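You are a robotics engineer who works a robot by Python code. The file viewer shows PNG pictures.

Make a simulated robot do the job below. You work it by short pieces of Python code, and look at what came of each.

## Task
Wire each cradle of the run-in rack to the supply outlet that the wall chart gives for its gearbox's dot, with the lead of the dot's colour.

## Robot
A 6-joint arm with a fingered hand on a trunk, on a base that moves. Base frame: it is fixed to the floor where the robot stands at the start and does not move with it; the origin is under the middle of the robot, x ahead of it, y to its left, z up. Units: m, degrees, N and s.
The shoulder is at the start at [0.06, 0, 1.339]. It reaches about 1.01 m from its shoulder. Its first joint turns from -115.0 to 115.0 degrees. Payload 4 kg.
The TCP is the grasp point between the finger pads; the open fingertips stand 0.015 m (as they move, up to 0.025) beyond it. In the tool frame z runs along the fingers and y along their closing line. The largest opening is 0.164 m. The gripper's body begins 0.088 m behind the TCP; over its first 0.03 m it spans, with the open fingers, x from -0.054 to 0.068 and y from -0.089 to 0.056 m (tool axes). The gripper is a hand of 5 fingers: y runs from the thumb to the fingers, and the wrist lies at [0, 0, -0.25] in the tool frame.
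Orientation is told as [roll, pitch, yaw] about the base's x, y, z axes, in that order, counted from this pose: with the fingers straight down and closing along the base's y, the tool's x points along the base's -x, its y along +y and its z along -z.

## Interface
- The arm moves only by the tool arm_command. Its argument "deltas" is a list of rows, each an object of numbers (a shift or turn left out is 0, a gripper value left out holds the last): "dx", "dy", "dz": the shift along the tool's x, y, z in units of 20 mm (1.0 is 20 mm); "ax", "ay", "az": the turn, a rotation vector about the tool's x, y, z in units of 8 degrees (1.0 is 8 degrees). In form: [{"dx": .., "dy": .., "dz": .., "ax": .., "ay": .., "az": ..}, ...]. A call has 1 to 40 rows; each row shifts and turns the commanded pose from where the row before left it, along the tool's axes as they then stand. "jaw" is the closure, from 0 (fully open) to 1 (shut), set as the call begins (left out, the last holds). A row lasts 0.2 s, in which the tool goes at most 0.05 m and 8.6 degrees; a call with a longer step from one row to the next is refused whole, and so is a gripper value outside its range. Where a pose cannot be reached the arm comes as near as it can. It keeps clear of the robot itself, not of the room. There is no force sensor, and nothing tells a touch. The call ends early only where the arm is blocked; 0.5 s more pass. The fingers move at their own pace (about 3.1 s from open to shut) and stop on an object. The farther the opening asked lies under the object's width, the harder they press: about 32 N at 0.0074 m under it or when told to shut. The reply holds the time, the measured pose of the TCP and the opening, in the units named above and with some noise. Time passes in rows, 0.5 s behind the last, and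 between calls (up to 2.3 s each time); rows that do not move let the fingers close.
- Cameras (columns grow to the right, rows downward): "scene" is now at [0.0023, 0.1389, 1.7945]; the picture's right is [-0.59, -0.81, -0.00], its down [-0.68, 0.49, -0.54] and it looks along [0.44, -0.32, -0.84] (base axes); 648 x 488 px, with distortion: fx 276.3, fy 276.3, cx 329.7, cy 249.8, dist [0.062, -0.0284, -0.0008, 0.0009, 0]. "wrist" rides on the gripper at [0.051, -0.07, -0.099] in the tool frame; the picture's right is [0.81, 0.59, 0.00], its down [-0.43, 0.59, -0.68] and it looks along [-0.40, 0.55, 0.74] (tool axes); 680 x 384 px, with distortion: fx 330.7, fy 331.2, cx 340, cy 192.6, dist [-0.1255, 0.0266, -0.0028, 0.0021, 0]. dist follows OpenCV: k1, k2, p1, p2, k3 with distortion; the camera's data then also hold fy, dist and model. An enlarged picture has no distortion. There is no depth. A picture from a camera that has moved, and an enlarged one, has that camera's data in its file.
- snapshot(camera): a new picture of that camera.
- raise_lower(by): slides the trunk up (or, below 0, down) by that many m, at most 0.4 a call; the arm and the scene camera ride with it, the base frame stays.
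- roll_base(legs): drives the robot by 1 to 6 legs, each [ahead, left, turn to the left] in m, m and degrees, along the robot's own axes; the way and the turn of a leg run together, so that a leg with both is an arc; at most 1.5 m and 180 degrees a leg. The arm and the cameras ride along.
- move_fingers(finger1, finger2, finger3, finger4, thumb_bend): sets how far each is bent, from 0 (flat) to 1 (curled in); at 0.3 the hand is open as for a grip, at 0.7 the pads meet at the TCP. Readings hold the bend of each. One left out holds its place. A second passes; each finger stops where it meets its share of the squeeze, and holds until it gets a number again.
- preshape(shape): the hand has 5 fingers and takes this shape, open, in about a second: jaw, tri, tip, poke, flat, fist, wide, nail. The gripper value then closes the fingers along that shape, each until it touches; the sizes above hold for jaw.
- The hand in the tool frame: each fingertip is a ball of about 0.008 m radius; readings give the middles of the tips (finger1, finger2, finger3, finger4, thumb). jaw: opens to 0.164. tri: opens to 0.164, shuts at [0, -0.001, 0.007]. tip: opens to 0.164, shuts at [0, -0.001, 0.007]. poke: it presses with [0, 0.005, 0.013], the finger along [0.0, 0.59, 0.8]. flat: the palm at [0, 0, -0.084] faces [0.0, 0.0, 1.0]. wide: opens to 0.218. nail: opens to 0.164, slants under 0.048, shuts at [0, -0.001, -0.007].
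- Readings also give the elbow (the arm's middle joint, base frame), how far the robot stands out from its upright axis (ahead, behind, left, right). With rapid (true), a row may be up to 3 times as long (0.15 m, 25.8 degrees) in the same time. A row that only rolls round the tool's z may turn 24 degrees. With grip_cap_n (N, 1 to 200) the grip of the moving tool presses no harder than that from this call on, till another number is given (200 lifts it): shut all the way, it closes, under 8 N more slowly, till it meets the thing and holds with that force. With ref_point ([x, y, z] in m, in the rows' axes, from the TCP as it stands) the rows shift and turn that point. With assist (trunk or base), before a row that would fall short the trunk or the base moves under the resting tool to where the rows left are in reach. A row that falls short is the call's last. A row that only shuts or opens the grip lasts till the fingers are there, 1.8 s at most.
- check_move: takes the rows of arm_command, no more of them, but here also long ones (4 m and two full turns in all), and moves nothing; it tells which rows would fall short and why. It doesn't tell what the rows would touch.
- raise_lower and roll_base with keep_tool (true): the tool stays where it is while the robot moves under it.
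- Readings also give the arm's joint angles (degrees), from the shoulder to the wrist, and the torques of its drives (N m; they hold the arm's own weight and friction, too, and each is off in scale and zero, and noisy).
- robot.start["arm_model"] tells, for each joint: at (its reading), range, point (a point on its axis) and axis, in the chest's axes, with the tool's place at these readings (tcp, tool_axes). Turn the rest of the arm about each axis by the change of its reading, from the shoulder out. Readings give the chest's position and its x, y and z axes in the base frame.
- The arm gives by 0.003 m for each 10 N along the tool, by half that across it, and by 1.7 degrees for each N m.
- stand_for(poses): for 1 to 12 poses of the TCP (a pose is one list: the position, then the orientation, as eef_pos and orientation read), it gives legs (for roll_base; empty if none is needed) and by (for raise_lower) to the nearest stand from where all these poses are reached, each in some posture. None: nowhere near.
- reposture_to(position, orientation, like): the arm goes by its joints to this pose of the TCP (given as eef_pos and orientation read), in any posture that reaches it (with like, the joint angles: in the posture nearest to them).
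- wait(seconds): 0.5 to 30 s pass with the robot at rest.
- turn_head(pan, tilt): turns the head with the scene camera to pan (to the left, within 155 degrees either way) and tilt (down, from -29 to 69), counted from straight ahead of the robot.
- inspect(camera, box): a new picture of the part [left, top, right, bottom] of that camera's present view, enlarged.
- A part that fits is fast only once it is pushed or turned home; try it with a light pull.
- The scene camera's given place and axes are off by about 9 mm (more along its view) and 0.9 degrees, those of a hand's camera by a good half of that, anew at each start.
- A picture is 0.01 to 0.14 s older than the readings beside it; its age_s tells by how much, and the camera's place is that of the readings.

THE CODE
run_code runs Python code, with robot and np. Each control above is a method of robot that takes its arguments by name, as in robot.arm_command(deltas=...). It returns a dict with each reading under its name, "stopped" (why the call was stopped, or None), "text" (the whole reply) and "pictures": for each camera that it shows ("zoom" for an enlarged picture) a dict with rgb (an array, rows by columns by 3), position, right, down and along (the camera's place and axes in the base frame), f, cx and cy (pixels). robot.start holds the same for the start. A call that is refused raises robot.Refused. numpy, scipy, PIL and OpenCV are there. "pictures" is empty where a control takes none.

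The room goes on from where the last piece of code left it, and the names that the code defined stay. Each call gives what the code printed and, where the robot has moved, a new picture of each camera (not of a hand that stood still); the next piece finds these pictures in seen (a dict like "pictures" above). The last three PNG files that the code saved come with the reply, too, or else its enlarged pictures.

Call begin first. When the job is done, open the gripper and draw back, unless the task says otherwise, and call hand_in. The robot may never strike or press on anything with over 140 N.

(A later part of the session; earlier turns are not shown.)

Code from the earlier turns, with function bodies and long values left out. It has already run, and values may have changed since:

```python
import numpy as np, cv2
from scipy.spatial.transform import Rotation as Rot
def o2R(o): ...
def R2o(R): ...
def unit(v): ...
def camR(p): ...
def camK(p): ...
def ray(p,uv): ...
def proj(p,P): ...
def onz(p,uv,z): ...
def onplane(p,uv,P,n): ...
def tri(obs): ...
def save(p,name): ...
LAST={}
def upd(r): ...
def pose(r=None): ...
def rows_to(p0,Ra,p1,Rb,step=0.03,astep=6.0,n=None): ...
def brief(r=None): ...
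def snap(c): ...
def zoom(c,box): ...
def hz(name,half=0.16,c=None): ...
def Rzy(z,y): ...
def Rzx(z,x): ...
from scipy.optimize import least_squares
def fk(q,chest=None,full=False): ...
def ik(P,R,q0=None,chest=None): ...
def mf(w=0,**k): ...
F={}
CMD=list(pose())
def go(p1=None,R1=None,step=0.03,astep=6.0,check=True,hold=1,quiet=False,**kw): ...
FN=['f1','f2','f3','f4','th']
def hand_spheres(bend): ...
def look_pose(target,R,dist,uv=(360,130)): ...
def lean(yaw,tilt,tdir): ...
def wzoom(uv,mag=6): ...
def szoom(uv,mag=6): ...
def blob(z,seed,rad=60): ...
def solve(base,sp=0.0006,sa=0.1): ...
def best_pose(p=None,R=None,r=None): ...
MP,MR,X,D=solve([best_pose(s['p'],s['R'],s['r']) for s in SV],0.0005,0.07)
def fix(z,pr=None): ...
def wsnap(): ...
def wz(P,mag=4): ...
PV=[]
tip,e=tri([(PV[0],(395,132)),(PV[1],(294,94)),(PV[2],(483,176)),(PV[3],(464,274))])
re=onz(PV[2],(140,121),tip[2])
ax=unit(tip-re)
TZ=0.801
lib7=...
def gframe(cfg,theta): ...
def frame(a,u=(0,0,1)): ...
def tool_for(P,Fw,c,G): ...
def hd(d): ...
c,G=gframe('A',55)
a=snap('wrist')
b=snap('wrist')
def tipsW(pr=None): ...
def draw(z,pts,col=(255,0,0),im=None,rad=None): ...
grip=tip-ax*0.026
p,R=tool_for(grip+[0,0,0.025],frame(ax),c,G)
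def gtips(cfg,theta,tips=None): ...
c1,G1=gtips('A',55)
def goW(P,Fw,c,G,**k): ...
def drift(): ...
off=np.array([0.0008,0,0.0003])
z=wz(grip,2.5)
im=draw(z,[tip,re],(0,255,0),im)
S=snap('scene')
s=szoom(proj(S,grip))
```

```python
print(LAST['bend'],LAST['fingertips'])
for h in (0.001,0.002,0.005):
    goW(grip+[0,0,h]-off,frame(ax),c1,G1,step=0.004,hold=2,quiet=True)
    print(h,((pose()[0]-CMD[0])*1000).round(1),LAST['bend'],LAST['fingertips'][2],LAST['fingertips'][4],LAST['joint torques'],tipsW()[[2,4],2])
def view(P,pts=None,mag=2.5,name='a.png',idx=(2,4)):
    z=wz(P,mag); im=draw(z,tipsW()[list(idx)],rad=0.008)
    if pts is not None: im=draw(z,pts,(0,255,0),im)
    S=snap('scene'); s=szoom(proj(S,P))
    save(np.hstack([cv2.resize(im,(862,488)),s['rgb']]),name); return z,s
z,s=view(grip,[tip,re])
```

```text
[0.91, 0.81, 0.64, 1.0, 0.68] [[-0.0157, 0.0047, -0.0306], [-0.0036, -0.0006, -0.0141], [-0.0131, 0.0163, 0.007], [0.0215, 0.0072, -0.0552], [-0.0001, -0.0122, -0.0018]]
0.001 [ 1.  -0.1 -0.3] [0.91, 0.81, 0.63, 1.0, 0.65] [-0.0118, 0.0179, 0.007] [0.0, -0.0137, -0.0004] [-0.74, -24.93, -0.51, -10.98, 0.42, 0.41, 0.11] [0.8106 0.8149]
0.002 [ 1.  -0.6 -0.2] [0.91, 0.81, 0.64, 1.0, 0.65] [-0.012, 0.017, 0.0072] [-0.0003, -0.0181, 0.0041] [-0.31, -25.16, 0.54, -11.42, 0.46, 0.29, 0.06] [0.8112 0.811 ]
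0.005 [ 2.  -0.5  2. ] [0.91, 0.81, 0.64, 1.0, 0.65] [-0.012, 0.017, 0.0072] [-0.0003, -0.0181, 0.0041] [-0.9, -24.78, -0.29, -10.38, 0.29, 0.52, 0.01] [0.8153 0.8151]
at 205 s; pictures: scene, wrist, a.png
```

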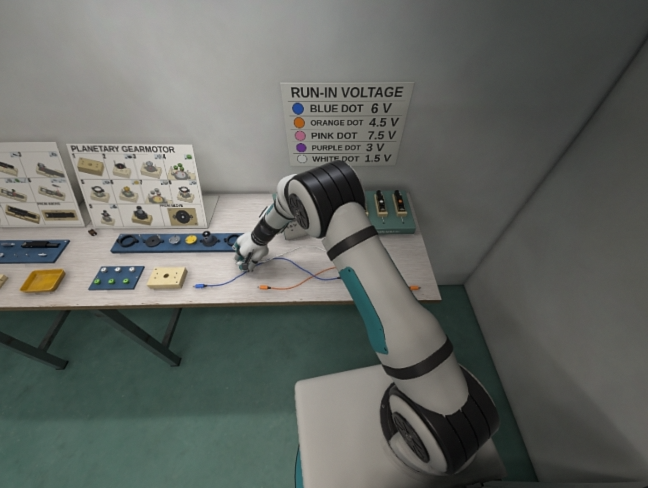

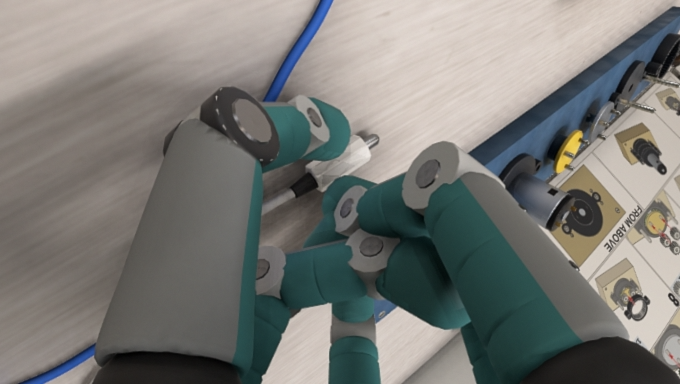

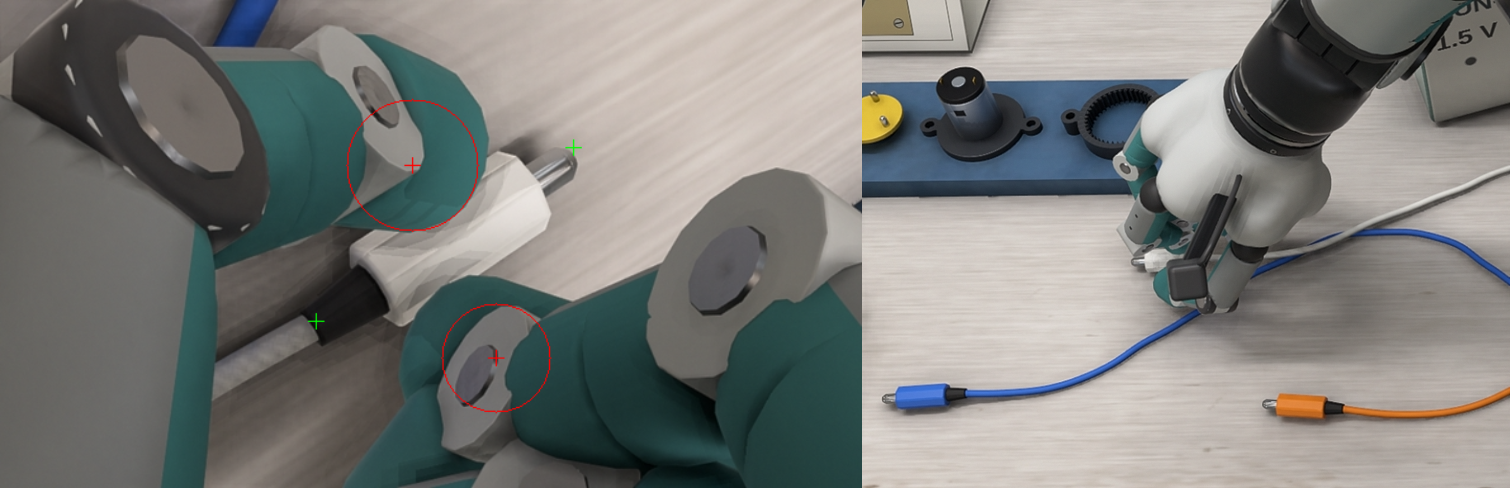

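```python
goW(grip+[0,0,0.0012]-off,frame(ax),c1,G1,step=0.002,hold=2,quiet=True)
print(LAST['bend'],LAST['fingertips'][2],LAST['fingertips'][4],tipsW()[[2,4]])
mf(0,f3=0.70,th=0.70); print(tipsW()[[2,4]])
upd(robot.wait(seconds=1)); print(LAST['bend'],LAST['fingertips'],tipsW()[[2,4]])
z,s=view(grip,[tip,re])
```

```text
[0.91, 0.81, 0.64, 1.0, 0.65] [-0.012, 0.017, 0.0072] [-0.0002, -0.0165, 0.0028] [[0.5795 0.0657 0.8108]
 [0.5438 0.0663 0.8122]]
{'f3': 0.7, 'th': 0.7} -> [0.91, 0.81, 0.64, 1.0, 0.72] [[-0.0157, 0.0047, -0.0306], [-0.0036, -0.0006, -0.0141], [-0.0062, 0.0144, 0.0115], [0.0215, 0.0072, -0.0552], [-0.0004, -0.0056, 0.003]] 0.0234
[[0.5761 0.0714 0.8097]
 [0.5545 0.0674 0.8146]]
[0.91, 0.81, 0.64, 1.0, 0.7] [[-0.0157, 0.0047, -0.0306], [-0.0036, -0.0006, -0.0141], [-0.0062, 0.0144, 0.0115], [0.0215, 0.0072, -0.0552], [-0.0004, -0.0056, 0.003]] [[0.5761 0.0715 0.8096]
 [0.5545 0.0675 0.8145]]
at 209 s; pictures: scene, wrist, a.png
```

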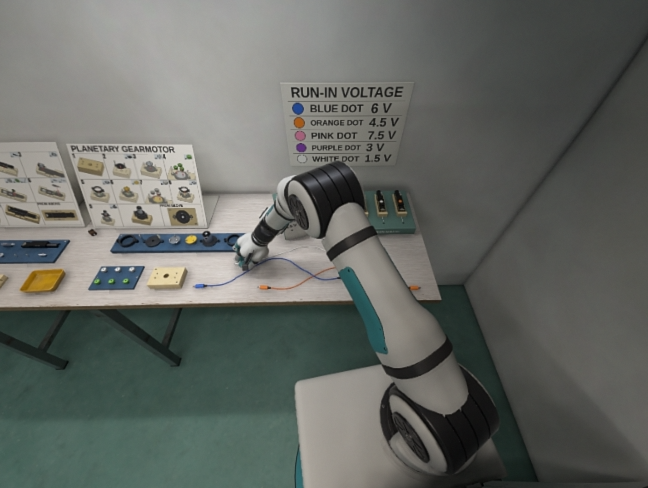

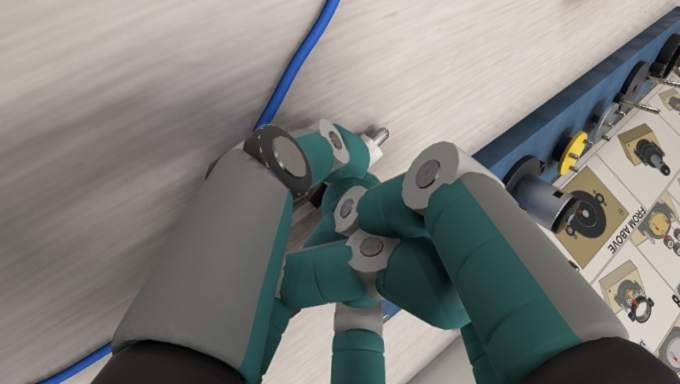

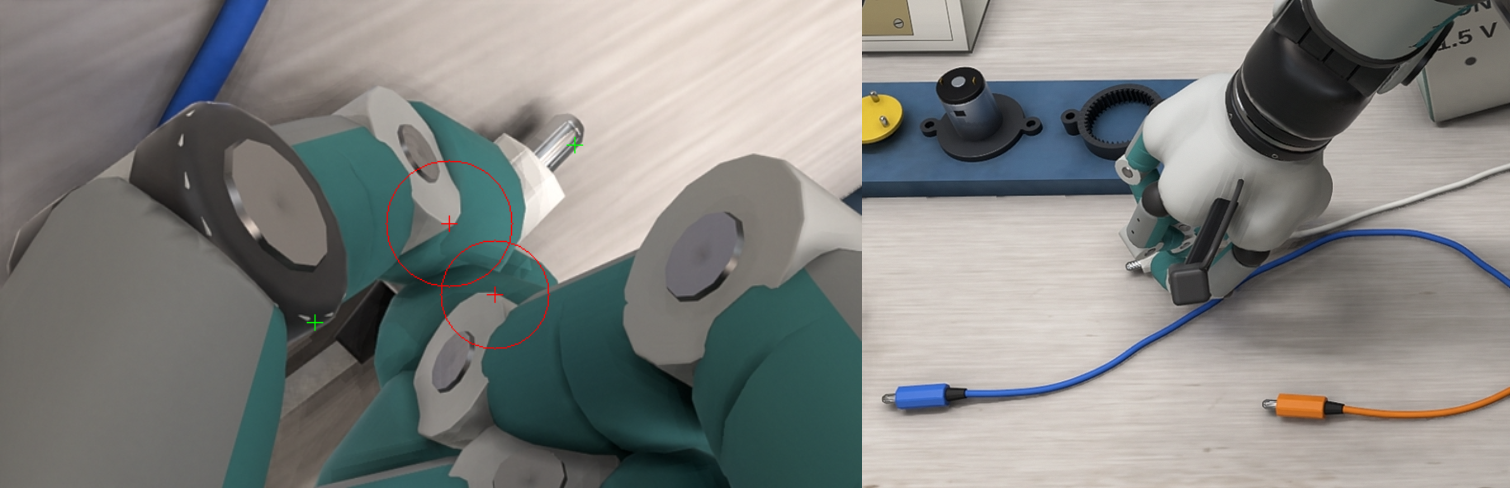

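```python
go(CMD[0]+[0,0,0.012],step=0.003,hold=3)
print(LAST['bend'],LAST['fingertips'],tipsW()[[2,4]])
z,s=view(grip+[0,0,0.012],[tip,re])
```

```text
t 210.2 err mm [1.1 0.7 1.3] deg [-0.01 -0.04  0.2 ] q [-22.4, 52.7, 0.0, 87.6, 60.1, 34.1, -42.9] chest [-0.0735, -0.2998, 1.1403]
[0.91, 0.81, 0.64, 1.0, 0.7] [[-0.0157, 0.0047, -0.0306], [-0.0036, -0.0006, -0.0141], [-0.0057, 0.0123, 0.011], [0.0215, 0.0072, -0.0552], [0.0001, -0.006, 0.0045]] [[0.5738 0.0724 0.8221]
 [0.5541 0.0699 0.8258]]
at 210 s; pictures: scene, wrist, a.png
```

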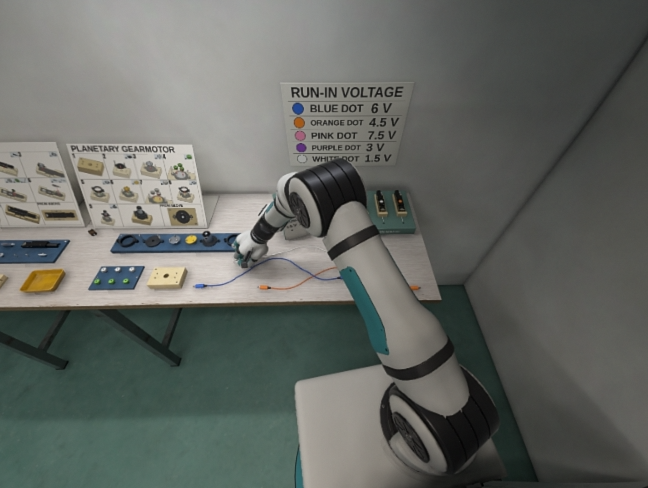

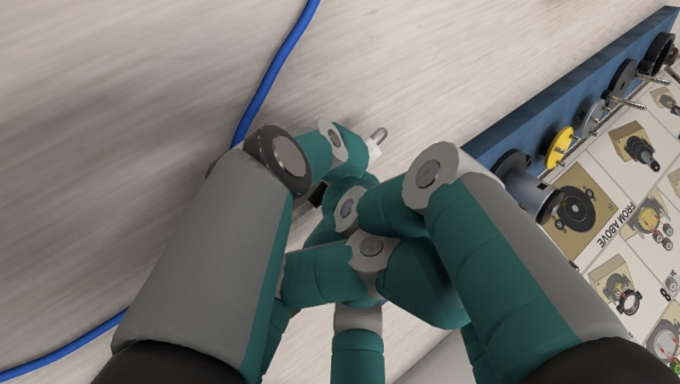

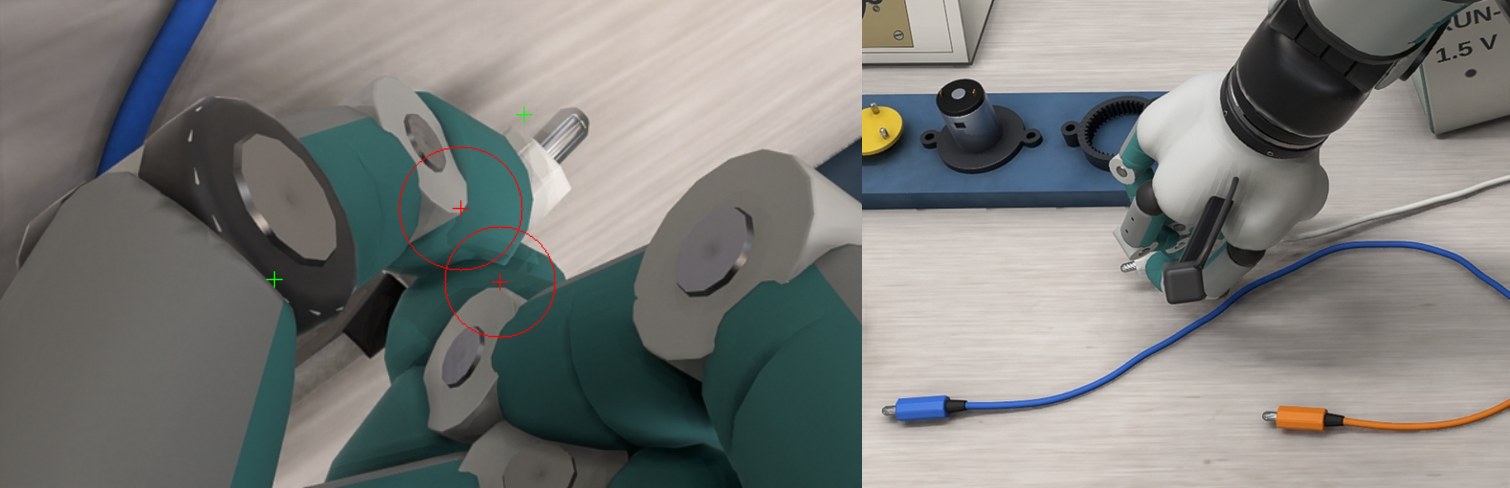

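```python
go(CMD[0]+[0,0,0.03],step=0.006,hold=3)
print(LAST['bend'],LAST['fingertips'],tipsW()[[2,4]])
def look2(name='a.png',mag=6):
    p,R=best_pose(); P=p+R@np.array([0.008,0,0.015])
    z=wz(P,mag); S=snap('scene'); s=szoom(proj(S,P)); uv=proj(s,P)
    u,v=int(uv[0]),int(uv[1]); 
    crop=s['rgb'][max(0,v-90):v+90,max(0,u-120):u+120]
    save(np.vstack([np.hstack([cv2.resize(z['rgb'],(1360,770),interpolation=cv2.INTER_CUBIC)]),np.hstack([s['rgb'],cv2.resize(crop,(712,488),interpolation=cv2.INTER_CUBIC)])]),name)
    return z,s
z,s=look2()
```

```text
t 212.1 err mm [ 1.6 -0.3  1. ] deg [ 0.02 -0.12  0.15] q [-22.3, 49.3, 0.0, 88.5, 57.1, 35.5, -39.4] chest [-0.0736, -0.2998, 1.1403]
[0.91, 0.81, 0.64, 1.0, 0.7] [[-0.0157, 0.0047, -0.0306], [-0.0036, -0.0006, -0.0141], [-0.0057, 0.0123, 0.011], [0.0215, 0.0072, -0.0552], [0.0001, -0.006, 0.0045]] [[0.5741 0.0719 0.852 ]
 [0.5543 0.0694 0.8557]]
at 212 s; pictures: scene, wrist, a.png
```

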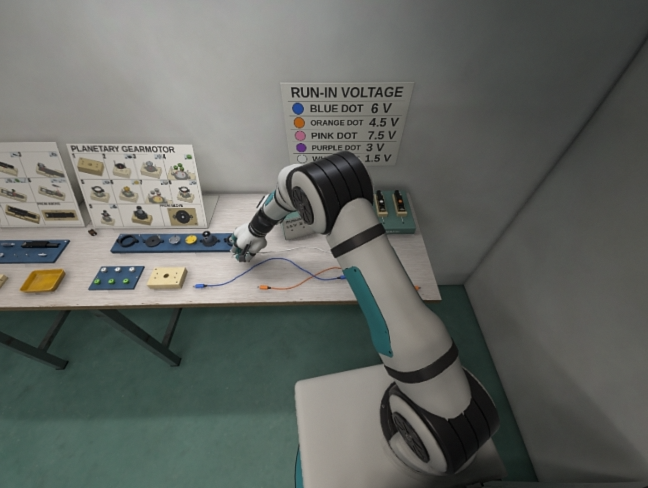

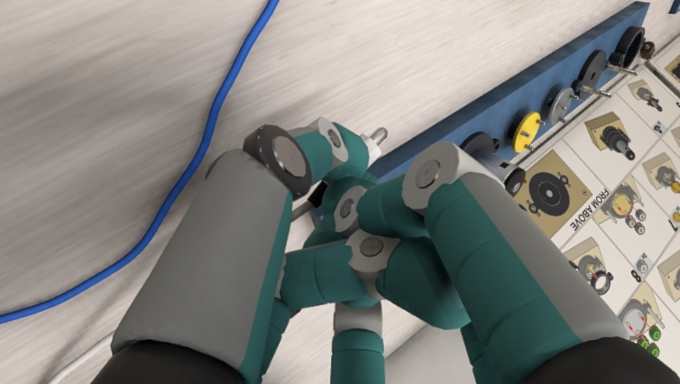

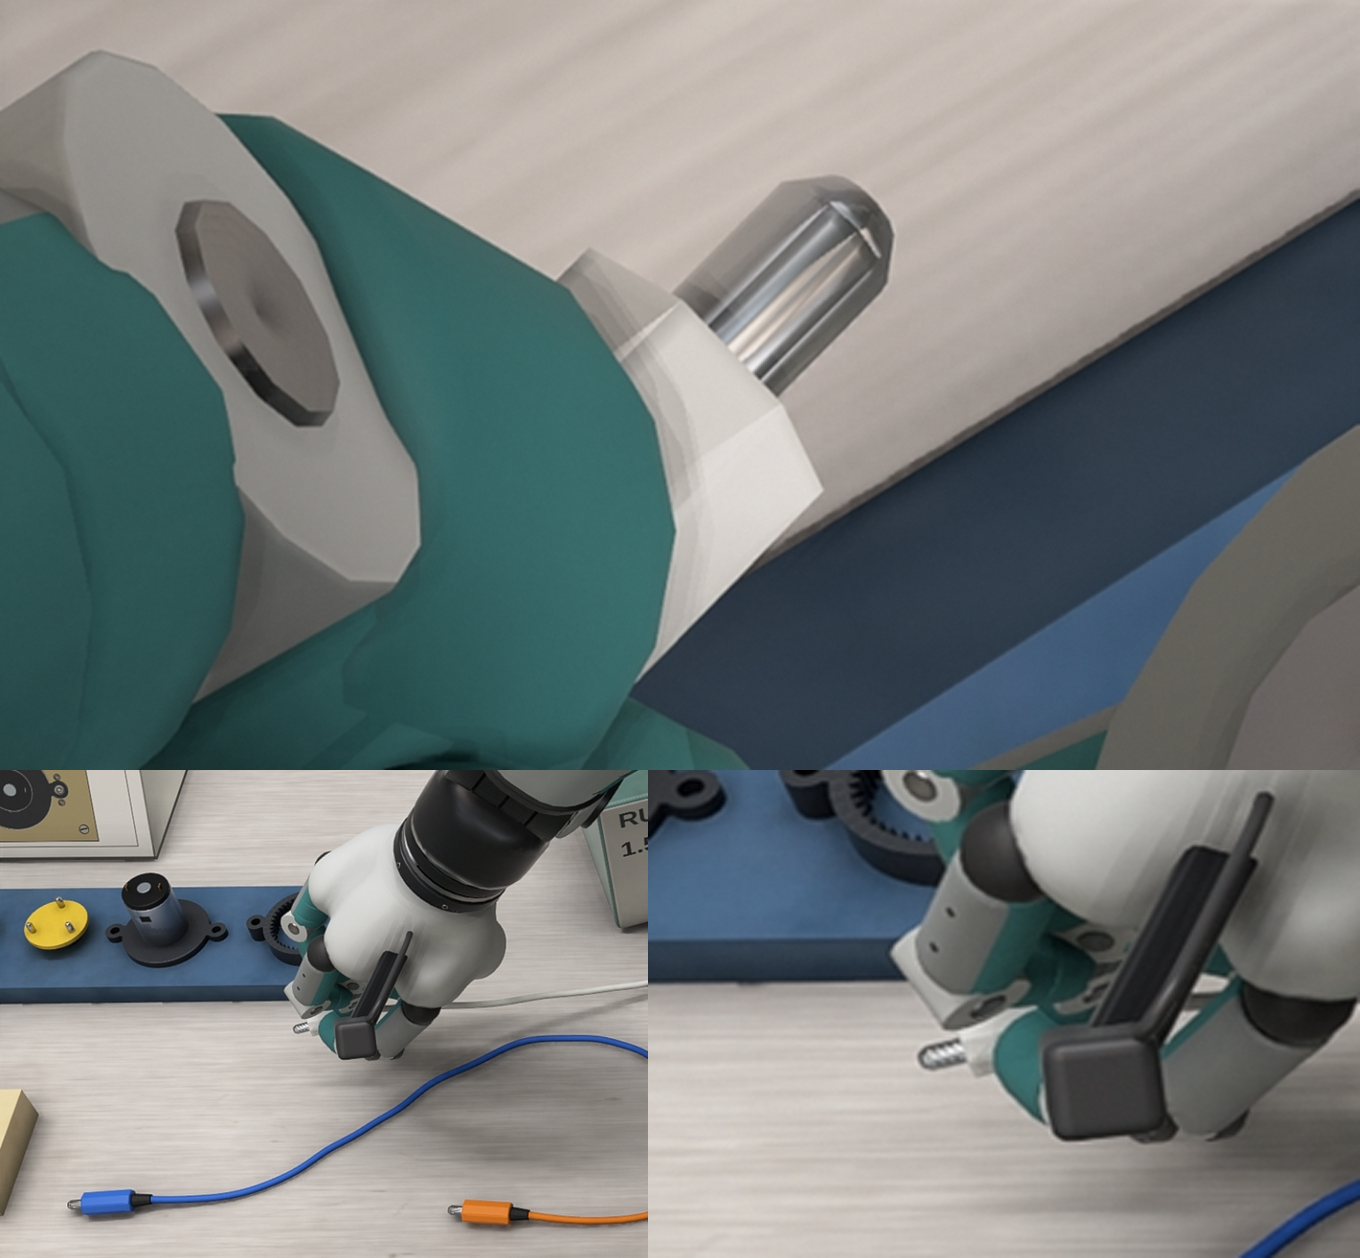

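```python
ZH=z
def crop(z,x0,y0,w,h,k): return cv2.resize(z['rgb'][y0:y0+h,x0:x0+w],None,fx=k,fy=k,interpolation=cv2.INTER_CUBIC)
save(np.hstack([crop(PV[1],170,70,200,300,3),crop(PV[0],190,70,230,300,3)]),'a.png')
save(crop(PV[2],120,70,380,160,4),'b.png')
```

```text
at 212 s; pictures: a.png, b.png
```

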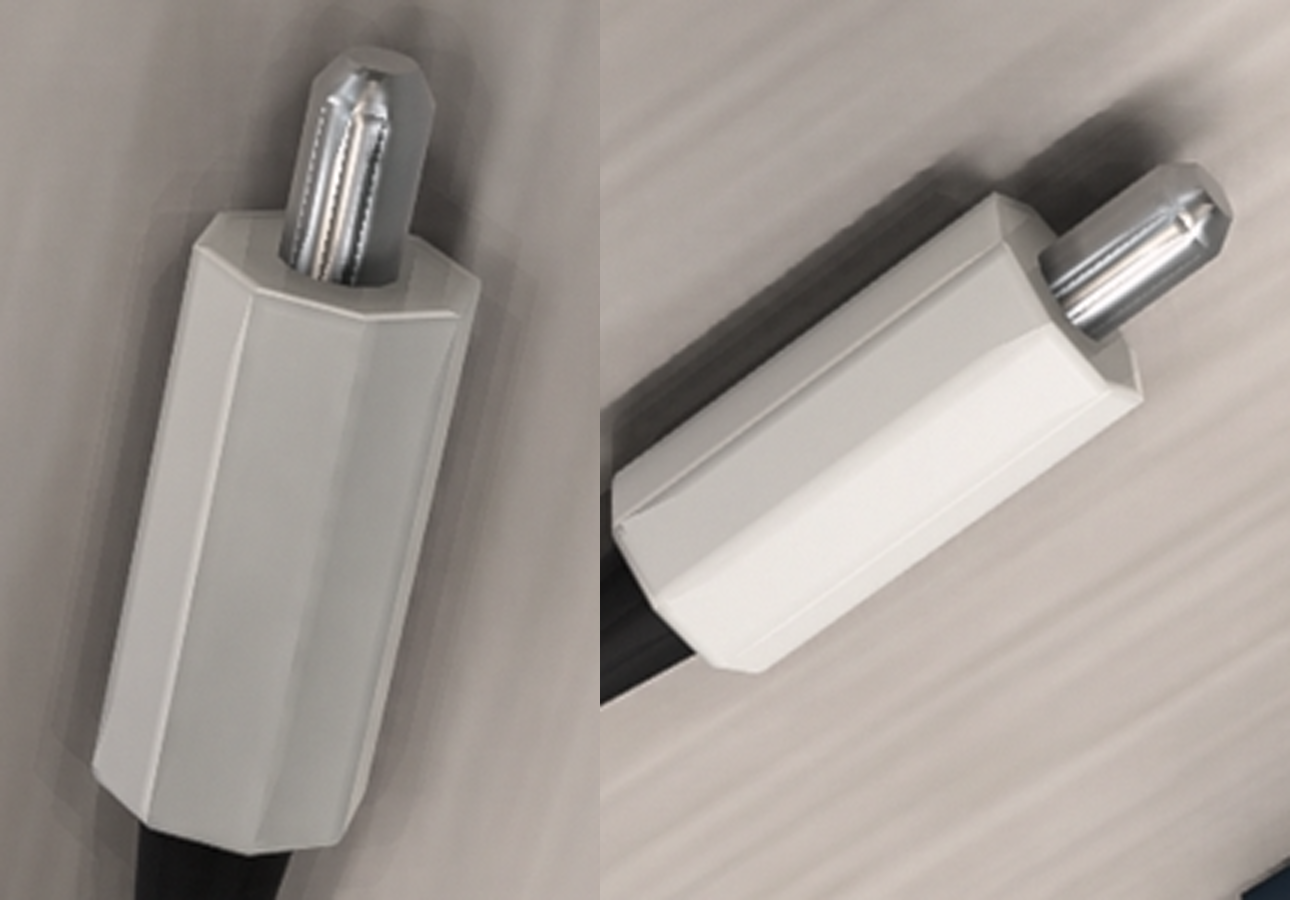

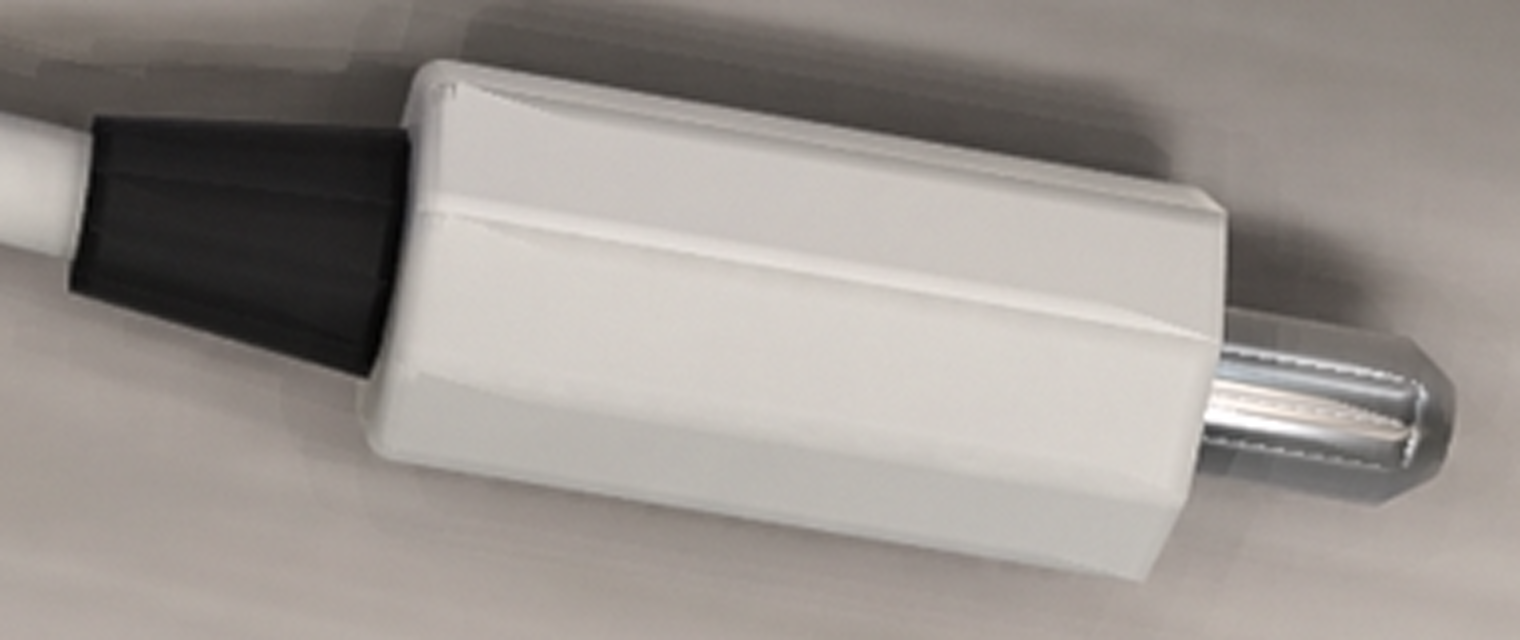

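```python
def uc(uv,x0,y0,k): return ((uv[0]+.5)/k-.5+x0,(uv[1]+.5)/k-.5+y0)
DM=dict(R=0.0064,Lb=0.026,rp=0.00275,Lp=0.0075,Lt=0.009,Lr=0.036,rr=0.0027)
def raydist(o,d,P,a):
    n=unit(np.cross(d,a)); return (o-P)@n
def plug_res(P,Rp,cons,D):
    res=[];a=Rp[:,0]
    for z,kind,uv,*k in cons:
        o,d=ray(z,uv); dist=np.linalg.norm(P-o); sc=z['f']/dist
        if kind in('v','r'):
            f=np.radians(45*k[0]); X=P+Rp@np.array([0 if kind=='v' else -D['Lb'],D['R']*np.cos(f),D['R']*np.sin(f)])
            res+=list(proj(z,X)-uv)
        elif kind=='e':
            f=np.radians(45*k[0]); X=P+Rp@np.array([0,D['R']*np.cos(f),D['R']*np.sin(f)]); res.append(raydist(o,d,X,a)*sc)
        elif kind=='pin': res.append((abs(raydist(o,d,P,a))-D['rp'])*sc)
        elif kind=='sh':
            res.append((abs(raydist(o,d,P,a))-D['rp'])*sc)
            n=unit(np.cross(a,np.cross(d,a))); t=((P-o)@n)/(d@n); res.append(((o+t*d-P)@a-D['Lp'])*sc*0.5)
        elif kind=='re':
            res.append((abs(raydist(o,d,P,a))-D['rr'])*sc)
            n=unit(np.cross(a,np.cross(d,a))); t=((P-o)@n)/(d@n); res.append(((o+t*d-P)@a+D['Lr'])*sc*0.5)
        elif kind=='ax': res+=list((proj(z,P+a*k[0])-uv)*(k[1] if len(k)>1 else 1))
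    return np.array(res)
c1_=[(PV[1],'v',uc(uv,170,70,3),k) for k,uv in {-1:(218,212),0:(194,245),1:(254,290),2:(367,320),3:(458,316),4:(480,278)}.items()]
c1_+=[(PV[1],'sh',uc(uv,170,70,3)) for uv in [(314,82),(434,100)]]+[(PV[1],'pin',uc(uv,170,70,3)) for uv in [(283,235),(408,240)]]+[(PV[1],'e',uc((97,750),170,70,3),0),(PV[1],'e',uc((152,790),170,70,3),1),(PV[1],'ax',uc((377,60),170,70,3),0.009,0.3)]
c0_=[(PV[0],'v',uc((uv[0]-600,uv[1]),190,70,3),k) for k,uv in {-1:(998,192),0:(1003,242),1:(1050,324),2:(1108,383),3:(1143,400)}.items()]+[(PV[0],'e',uc((20,468),190,70,3),-1),(PV[0],'e',uc((165,668),190,70,3),3)]
c2_=[(PV[2],'v',uc(uv,120,70,4),k) for k,uv in {0:(1226,211),1:(1222,342),2:(1187,497),3:(1145,580)}.items()]+[(PV[2],'e',uc((400,463),120,70,4),3),(PV[2],'e',uc((455,60),120,70,4),-1)]
c2_+=[(PV[2],'sh',uc(uv,120,70,4)) for uv in [(1410,338),(1380,505)]]+[(PV[2],'re',uc(uv,120,70,4)) for uv in [(96,117),(70,290)]]
def f(x,show=False):
    D=dict(DM); D.update(R=x[6],rp=x[7],Lp=x[8],Lr=x[9],rr=x[10]); Rp=frame(ax)@Rot.from_rotvec(x[3:6]).as_matrix(); res=[]
    for j,cs in enumerate([c0_,c1_,c2_]):
        dp=x[11+3*j:14+3*j]; res+=list(plug_res(x[:3]+dp,Rp,cs,D))+list(dp/0.0007)
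    if show: print(D,Rp,np.degrees(x[3:6]),x[:3],x[11:]*1000,np.round(res,1))
    return res
s_=least_squares(f,np.r_[tip-ax*0.009,0,0,0,0.0064,0.00275,0.0075,0.036,0.0027,np.zeros(9)],x_scale=0.001); _=f(s_.x,True)
```

```text
{'R': np.float64(0.006473264803232138), 'Lb': 0.026, 'rp': np.float64(0.002657026382714622), 'Lp': np.float64(0.007644884781727204), 'Lt': 0.009, 'Lr': np.float64(0.03593677577512634), 'rr': np.float64(0.0027200445733772346)} [[ 0.1019 -0.9863  0.1297]
 [ 0.9948  0.1009 -0.0143]
 [ 0.001   0.1305  0.9914]] [ 7.4999 -0.1043 -0.7032] [0.5631 0.0829 0.8074] [-0.3909 -0.2824 -0.382   0.1127 -0.0494  0.07    0.2782  0.3318  0.312 ] [-0.7 -0.3 -0.1 -0.8  0.  -0.5  0.4  1.8  0.3 -0.5 -0.6  0.2 -0.6 -0.4 -0.5  0.5 -0.2  0.1  0.1  0.   0.1 -0.5 -0.2  0.6 -0.5  0.1  0.4 -0.4 -0.2
 -0.6  0.9 -0.5  0.8  0.2 -0.4  0.3  0.2  0.2 -0.1  0.1  0.   0.3 -0.2 -0.  -0.1 -0.1 -0.2  0.2  0.7 -0.3  0.2 -0.6  0.4 -0.2 -0.   0.   0.  -0.
  0.4  0.5  0.4]
at 212 s; pictures: none, as the robot has not moved
```

```python
DM.update(R=0.0065,rp=0.00268,Lp=0.0077,Lr=0.036,rr=0.00272)
def toolcam(z):
    z=dict(z); z.update(position=MP.copy(),right=MR[:,0],down=MR[:,1],along=MR[:,2]); return z
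def fit_plug(cons,P0,R0_,show=True,roll0=None):
    best=None
    for rl in ([0,45,90,135,180,225,270,315] if roll0 is None else [roll0]):
        Rb=R0_@Rot.from_rotvec([np.radians(rl),0,0]).as_matrix()
        s=least_squares(lambda x:plug_res(x[:3],Rb@Rot.from_rotvec(x[3:]).as_matrix(),cons,DM),np.r_[P0,0,0,0],x_scale=[.001]*3+[.05]*3)
        if best is None or s.cost<best[0].cost: best=(s,Rb)
    s,Rb=best; Rp=Rb@Rot.from_rotvec(s.x[3:]).as_matrix()
    sd=np.sqrt(np.diag(np.linalg.inv(s.jac.T@s.jac)))*0.5
    if show: print('front',s.x[:3],'axis',Rp[:,0],'rms',np.sqrt(np.mean(s.fun**2)).round(2),'sd mm',(sd[:3]*1000).round(2),'deg',np.degrees(sd[3:]).round(1))
    return s.x[:3],Rp
def u2(uv,k=2): return ((uv[0]+.5)/k-.5,(uv[1]+.5)/k-.5)
zt=toolcam(ZH)
cons=[(zt,'v',u2(uv),k) for k,uv in enumerate([(589,248),(679,300),(781,403),(823,489)])]+[(zt,'sh',u2(uv)) for uv in [(783,182),(888,278)]]+[(zt,'pin',u2(uv)) for uv in [(690,275),(790,382)]]+[(zt,'e',u2((650,670)),3),(zt,'e',u2((560,280)),0)]
Pf,Rp=fit_plug(cons,c+G[:,0]*0.018,G)
print('in grasp frame: front',(Pf-c)@G*1000,'axis',Rp[:,0]@G)
T=np.array(LAST['fingertips'])
for i in (1,2,4):
    v=T[i]-Pf; print(FN[i],'along',v@Rp[:,0]*1000,'perp',(v-Rp[:,0]*(v@Rp[:,0]))@G*1000,np.linalg.norm(np.cross(v,Rp[:,0]))*1000)
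zr=toolcam(wzoom(proj(toolcam(snap('wrist')),Pf-Rp[:,0]*0.03),6))
im=draw(zr,[Pf-Rp[:,0]*0.036,Pf-Rp[:,0]*0.026],rad=0.0027); save(cv2.resize(im,None,fx=2,fy=2,interpolation=cv2.INTER_CUBIC),'a.png')
```

```text
front [0.0067 0.0038 0.0209] axis [0.8242 0.0322 0.5654] rms 0.66 sd mm [0.09 0.19 0.31] deg [0.3 0.2 0.5]
in grasp frame: front [17.8392 -1.4934 -4.4371] axis [ 0.9745  0.2241 -0.0078]
f2 along -28.428905478787623 perp [-1.5067  7.3211 22.0101] 23.244607855038772
f3 along -15.553177694976709 perp [ 1.9714 -8.4813  2.6908] 9.113687067106655
th along -15.037334136102428 perp [-2.3733 10.5998  7.9397] 13.454611094761779
at 212 s; pictures: a.png
```

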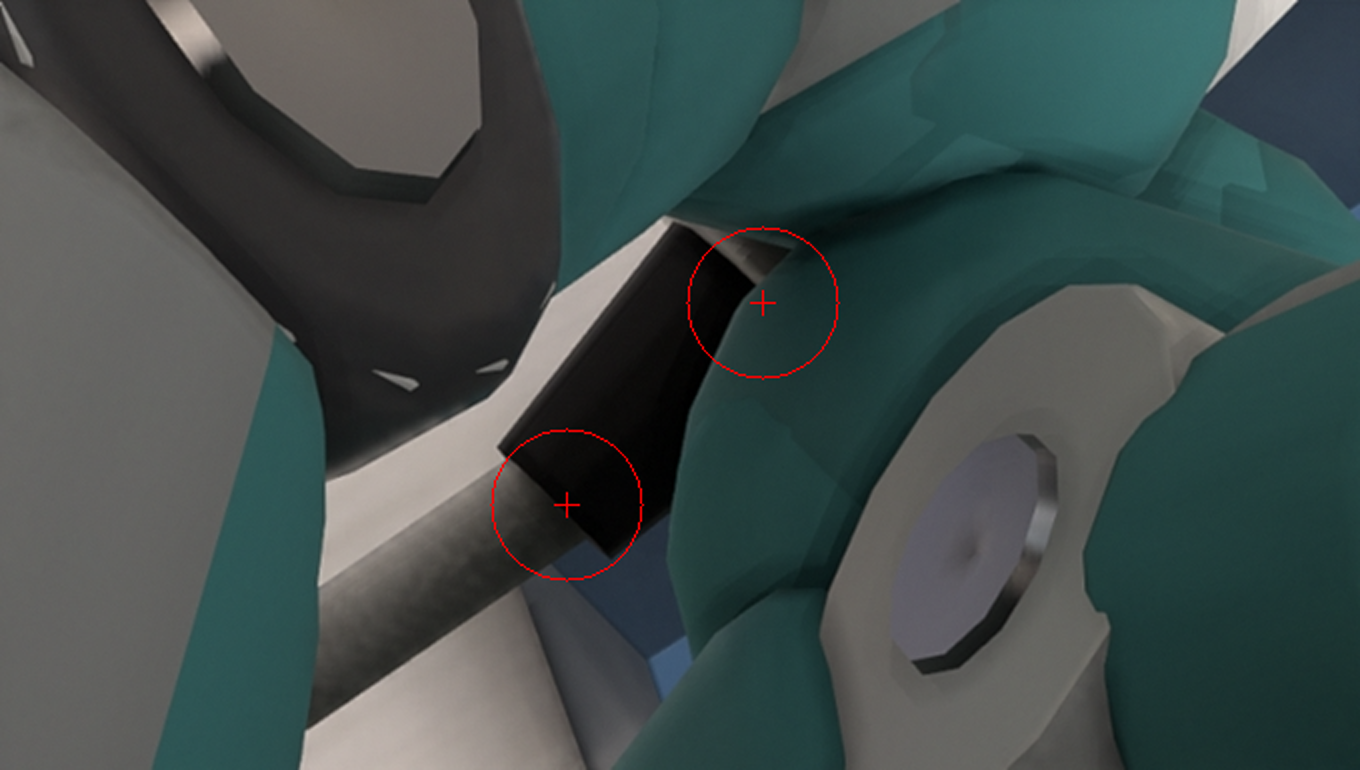

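```python
cons2=cons+[(zr,'re',u2(uv)) for uv in [(499,448),(612,558)]]
Pf,Rp=fit_plug(cons2,Pf,Rp,roll0=0)
print('in grasp frame: front',(Pf-c)@G*1000,'axis',Rp[:,0]@G)
Gp=frame(Rp[:,0],G[:,2])
sdir=unit(F['s15']-F['s75']); sdir[2]=0; sdir=unit(sdir); SN=np.cross(sdir,[0,0,1]); print('SN',SN,np.degrees(np.arctan2(SN[1],SN[0])))
def rolled(a,u,roll): return frame(a,u)@Rot.from_rotvec([np.radians(roll),0,0]).as_matrix()
def plane_clear(p,R,P0,n,bend=None):
    S,N=hand_spheres(bend or LAST['bend']); Wp=S[:,:3]@R.T+p; d=(Wp-P0)@n-S[:,3]
    return {k:round(min(d[i] for i in range(len(N)) if N[i].startswith(k))*1000,1) for k in FN+['palm','cam']}
for roll in (-20,0,20,35,50):
    p,R=tool_for(F['s15'],rolled(SN,[0,0,1],roll),Pf,Gp)
    print(roll,ik(p,R),'tool z',R[:,2],'cam',p+R@MP-F['s15'])
print(plane_clear(p,R,F['s15'],-SN))
```

```text
front [0.0069 0.0034 0.0202] axis [0.8239 0.0412 0.5652] rms 0.76 sd mm [0.06 0.09 0.15] deg [0.3 0.3 0.2]
in grasp frame: front [17.5097 -1.0585 -3.9138] axis [ 0.9765  0.2154 -0.0063]
SN [ 0.985   0.1723 -0.    ] 9.924038075728927
-20 (array([-28. ,  46.5,   0. ,  98.4,  97.8, -33.7, -12.2]), 0.0) tool z [ 0.6249 -0.2918 -0.7242] cam [-0.0598  0.1136  0.066 ]
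0 (array([-20.6,  41.6,   0. , 103. ,  99.2, -13.2,  -8.2]), 0.0) tool z [ 0.5781 -0.0243 -0.8156] cam [-0.0546  0.0841  0.1038]
20 (array([-12.3,  40.8,   0. , 104.8,  96.8,   8.1,  -1.2]), 0.0) tool z [ 0.5287  0.2578 -0.8087] cam [-0.0475  0.0437  0.1291]
35 (array([ -6.4,  43.1,   0. , 104.1,  98.1,  24. ,   1. ]), 0.0) tool z [ 0.4936  0.4585 -0.739 ] cam [-0.0415  0.009   0.138 ]
50 (array([ -1.2,  47.6,   0. , 101.7,  98.7,  39.3,   4.2]), 0.0) tool z [ 0.4628  0.6346 -0.6189] cam [-0.0352 -0.0267  0.1374]
{'f1': np.float64(5.6), 'f2': np.float64(11.5), 'f3': np.float64(14.3), 'f4': np.float64(19.9), 'th': np.float64(5.6), 'palm': np.float64(27.0), 'cam': np.float64(14.6)}
at 212 s; pictures: none, as the robot has not moved
```

```python
Fw=rolled(SN,[0,0,1],35)
p,R=tool_for(F['s15']-SN*0.06+[0,0,0.01],Fw,Pf,Gp)
go(p,R,step=0.012,astep=4)
goW(F['s15']-SN*0.025,Fw,Pf,Gp,step=0.008,hold=3)
print(LAST['bend'],LAST['fingertips'])
def plugW(pr=None):
    p,R=pr or best_pose(); return p+R@Pf,R@Rp
def look3(H,name='a.png',mag=5):
    P,Rw=plugW(); tipp=P+Rw[:,0]*0.009
    z=wz((P+H)/2,mag); im=draw(z,[H],(0,255,0),rad=0.0033)
    vs=[P+Rw@np.array([0,DM['R']*np.cos(f),DM['R']*np.sin(f)]) for f in np.radians([0,45,90,135])]
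    im=cv2.resize(draw(z,vs+[tipp],(255,0,0),im),None,fx=2,fy=2,interpolation=cv2.INTER_CUBIC)[:770]
    S=snap('scene'); s=szoom(proj(S,H)); uv=proj(s,H); u,v=int(uv[0]),int(uv[1])
    cr=s['rgb'][max(0,v-61):v+61,max(0,u-89):u+89]
    save(np.vstack([im,np.hstack([s['rgb'],cv2.resize(cr,(712,488),interpolation=cv2.INTER_CUBIC)])]),name)
    return z,s
z,s=look3(F['s15'])
```

```text
t 217.3 err mm [ 1.9 -1.4  1.4] deg [-0.12 -0.13 -0.04] q [-6.0, 36.0, 0.0, 116.1, 108.8, 25.2, -11.2] chest [-0.0725, -0.3004, 1.1402]
t 219.0 err mm [ 0.5 -1.1  0. ] deg [-0.22 -0.42  0.  ] q [-6.3, 40.6, 0.0, 109.1, 103.9, 24.3, -5.7] chest [-0.0723, -0.3003, 1.1402]
[0.91, 0.81, 0.64, 1.0, 0.7] [[-0.0157, 0.0047, -0.0306], [-0.0036, -0.0006, -0.0141], [-0.0057, 0.0123, 0.011], [0.0215, 0.0072, -0.0552], [-0.0004, -0.0058, 0.0033]]
at 219 s; pictures: scene, wrist, a.png
```

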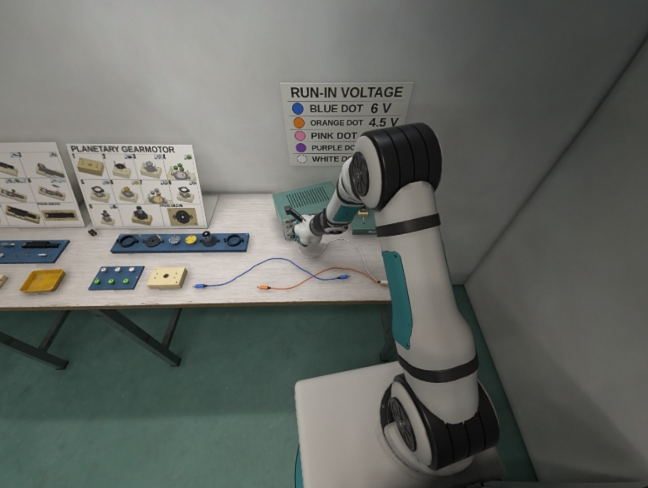

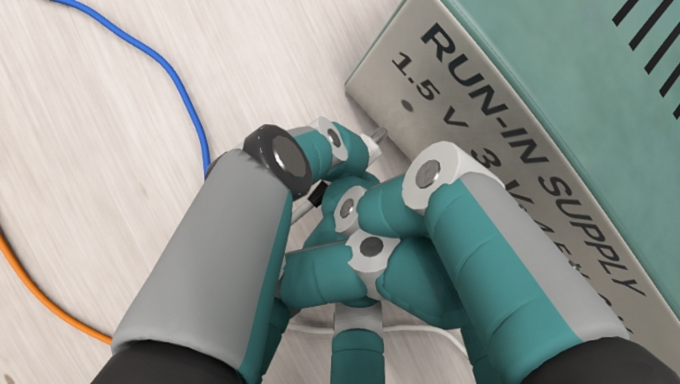

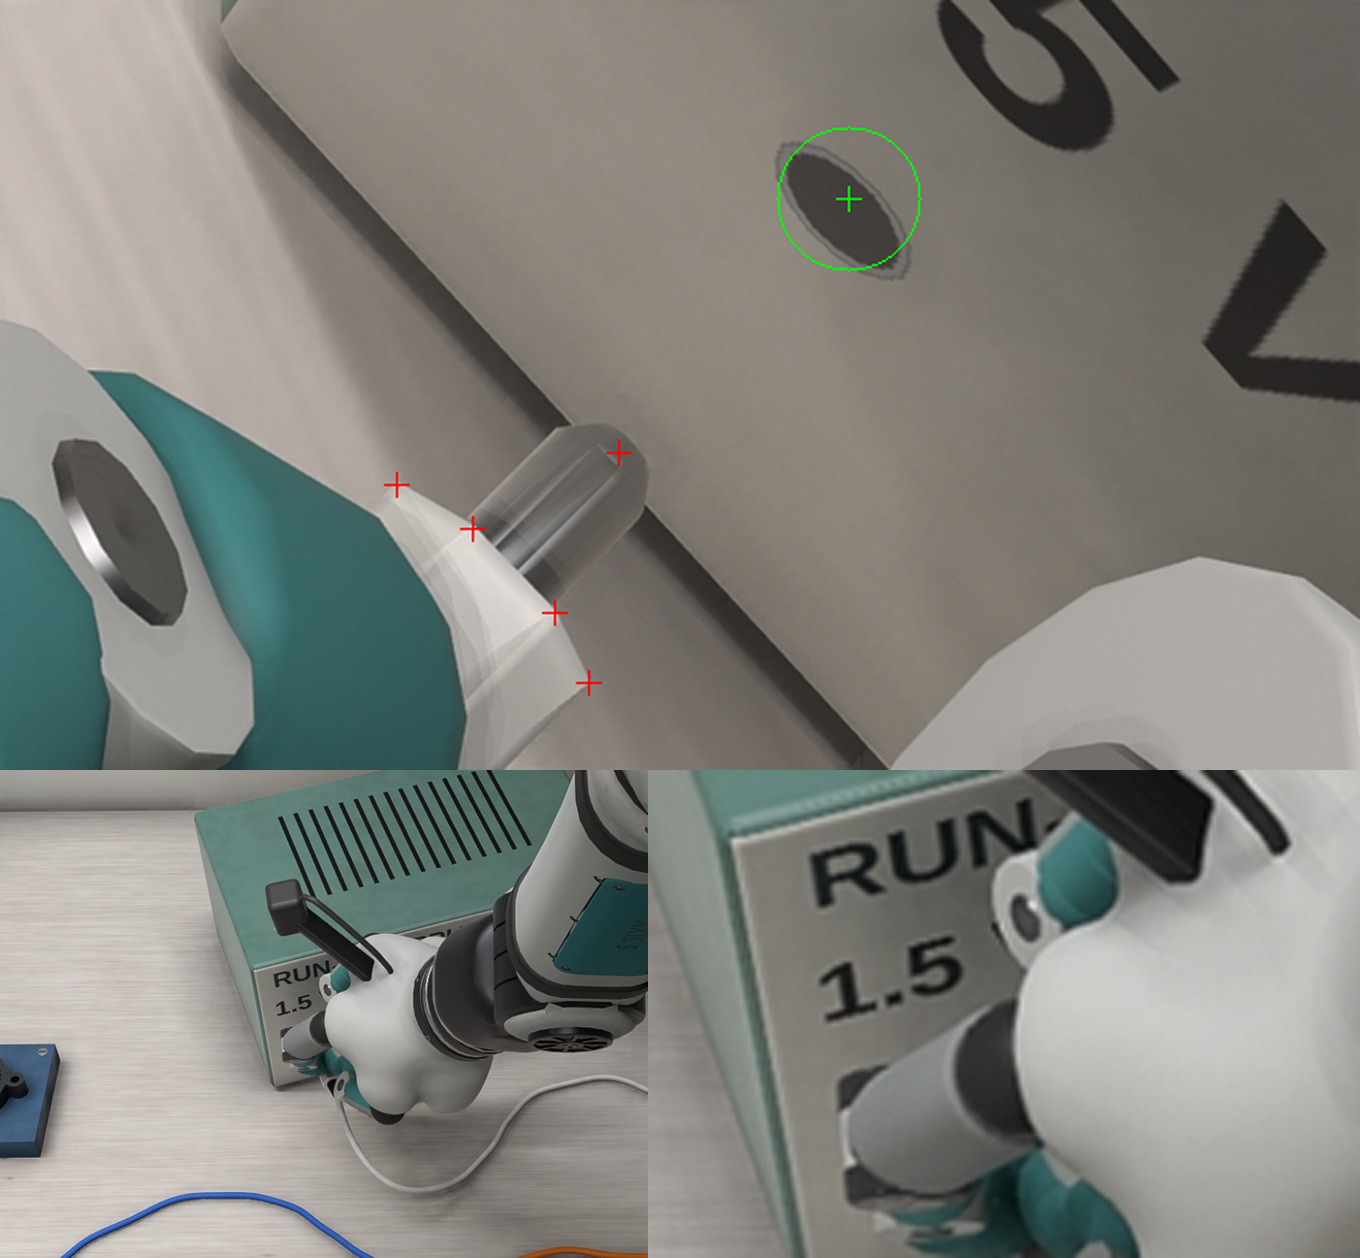

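```python
def hole_err(H,mag=6,show=True,seed=None):
    z=wz(H,mag); uv=proj(z,H); b=blob(z,uv if seed is None else seed,80)
    o,d=ray(z,b[0]); X=o+d*((H-o)@d); P,Rw=plugW(z['tool']); a=Rw[:,0]
    e=X-P; al=e@a; lat=e-a*al
    if show: print('hole size',np.round(np.array(b[1])*((H-o)@z['along'])/z['f']*1000,2),'seen-pred',((X-H)*1000).round(2),'along',round(al*1000,2),'lat',(lat*1000).round(2))
    return al,lat,a
H=F['s15']
al,lat,a=hole_err(H)
go(CMD[0]+lat+SN*(al-0.016),step=0.003,hold=2)
al,lat,a=hole_err(H)
go(CMD[0]+lat*0.7+SN*(al-0.012),step=0.002,hold=2)
z,s=look3(H,mag=6)
```

```text
hole size [2.86 6.57] seen-pred [-0.43 -0.31 -0.2 ] along 24.34 lat [-0.06  0.36 -0.33]
t 220.2 err mm [1.3 0.6 1.6] deg [-0.22 -0.42  0.  ] q [-6.6, 41.3, 0.0, 107.4, 102.2, 24.0, -3.6] chest [-0.0723, -0.3003, 1.1402]
hole size [2.46 6.52] seen-pred [-0.01 -0.4   0.02] along 15.83 lat [ 0.16 -0.91 -0.58]
t 221.1 err mm [ 1.7 -0.4  2.5] deg [-0.22 -0.42  0.  ] q [-6.4, 41.8, 0.0, 106.6, 101.2, 24.0, -2.6] chest [-0.0723, -0.3003, 1.1402]
at 221 s; pictures: scene, wrist, a.png
```

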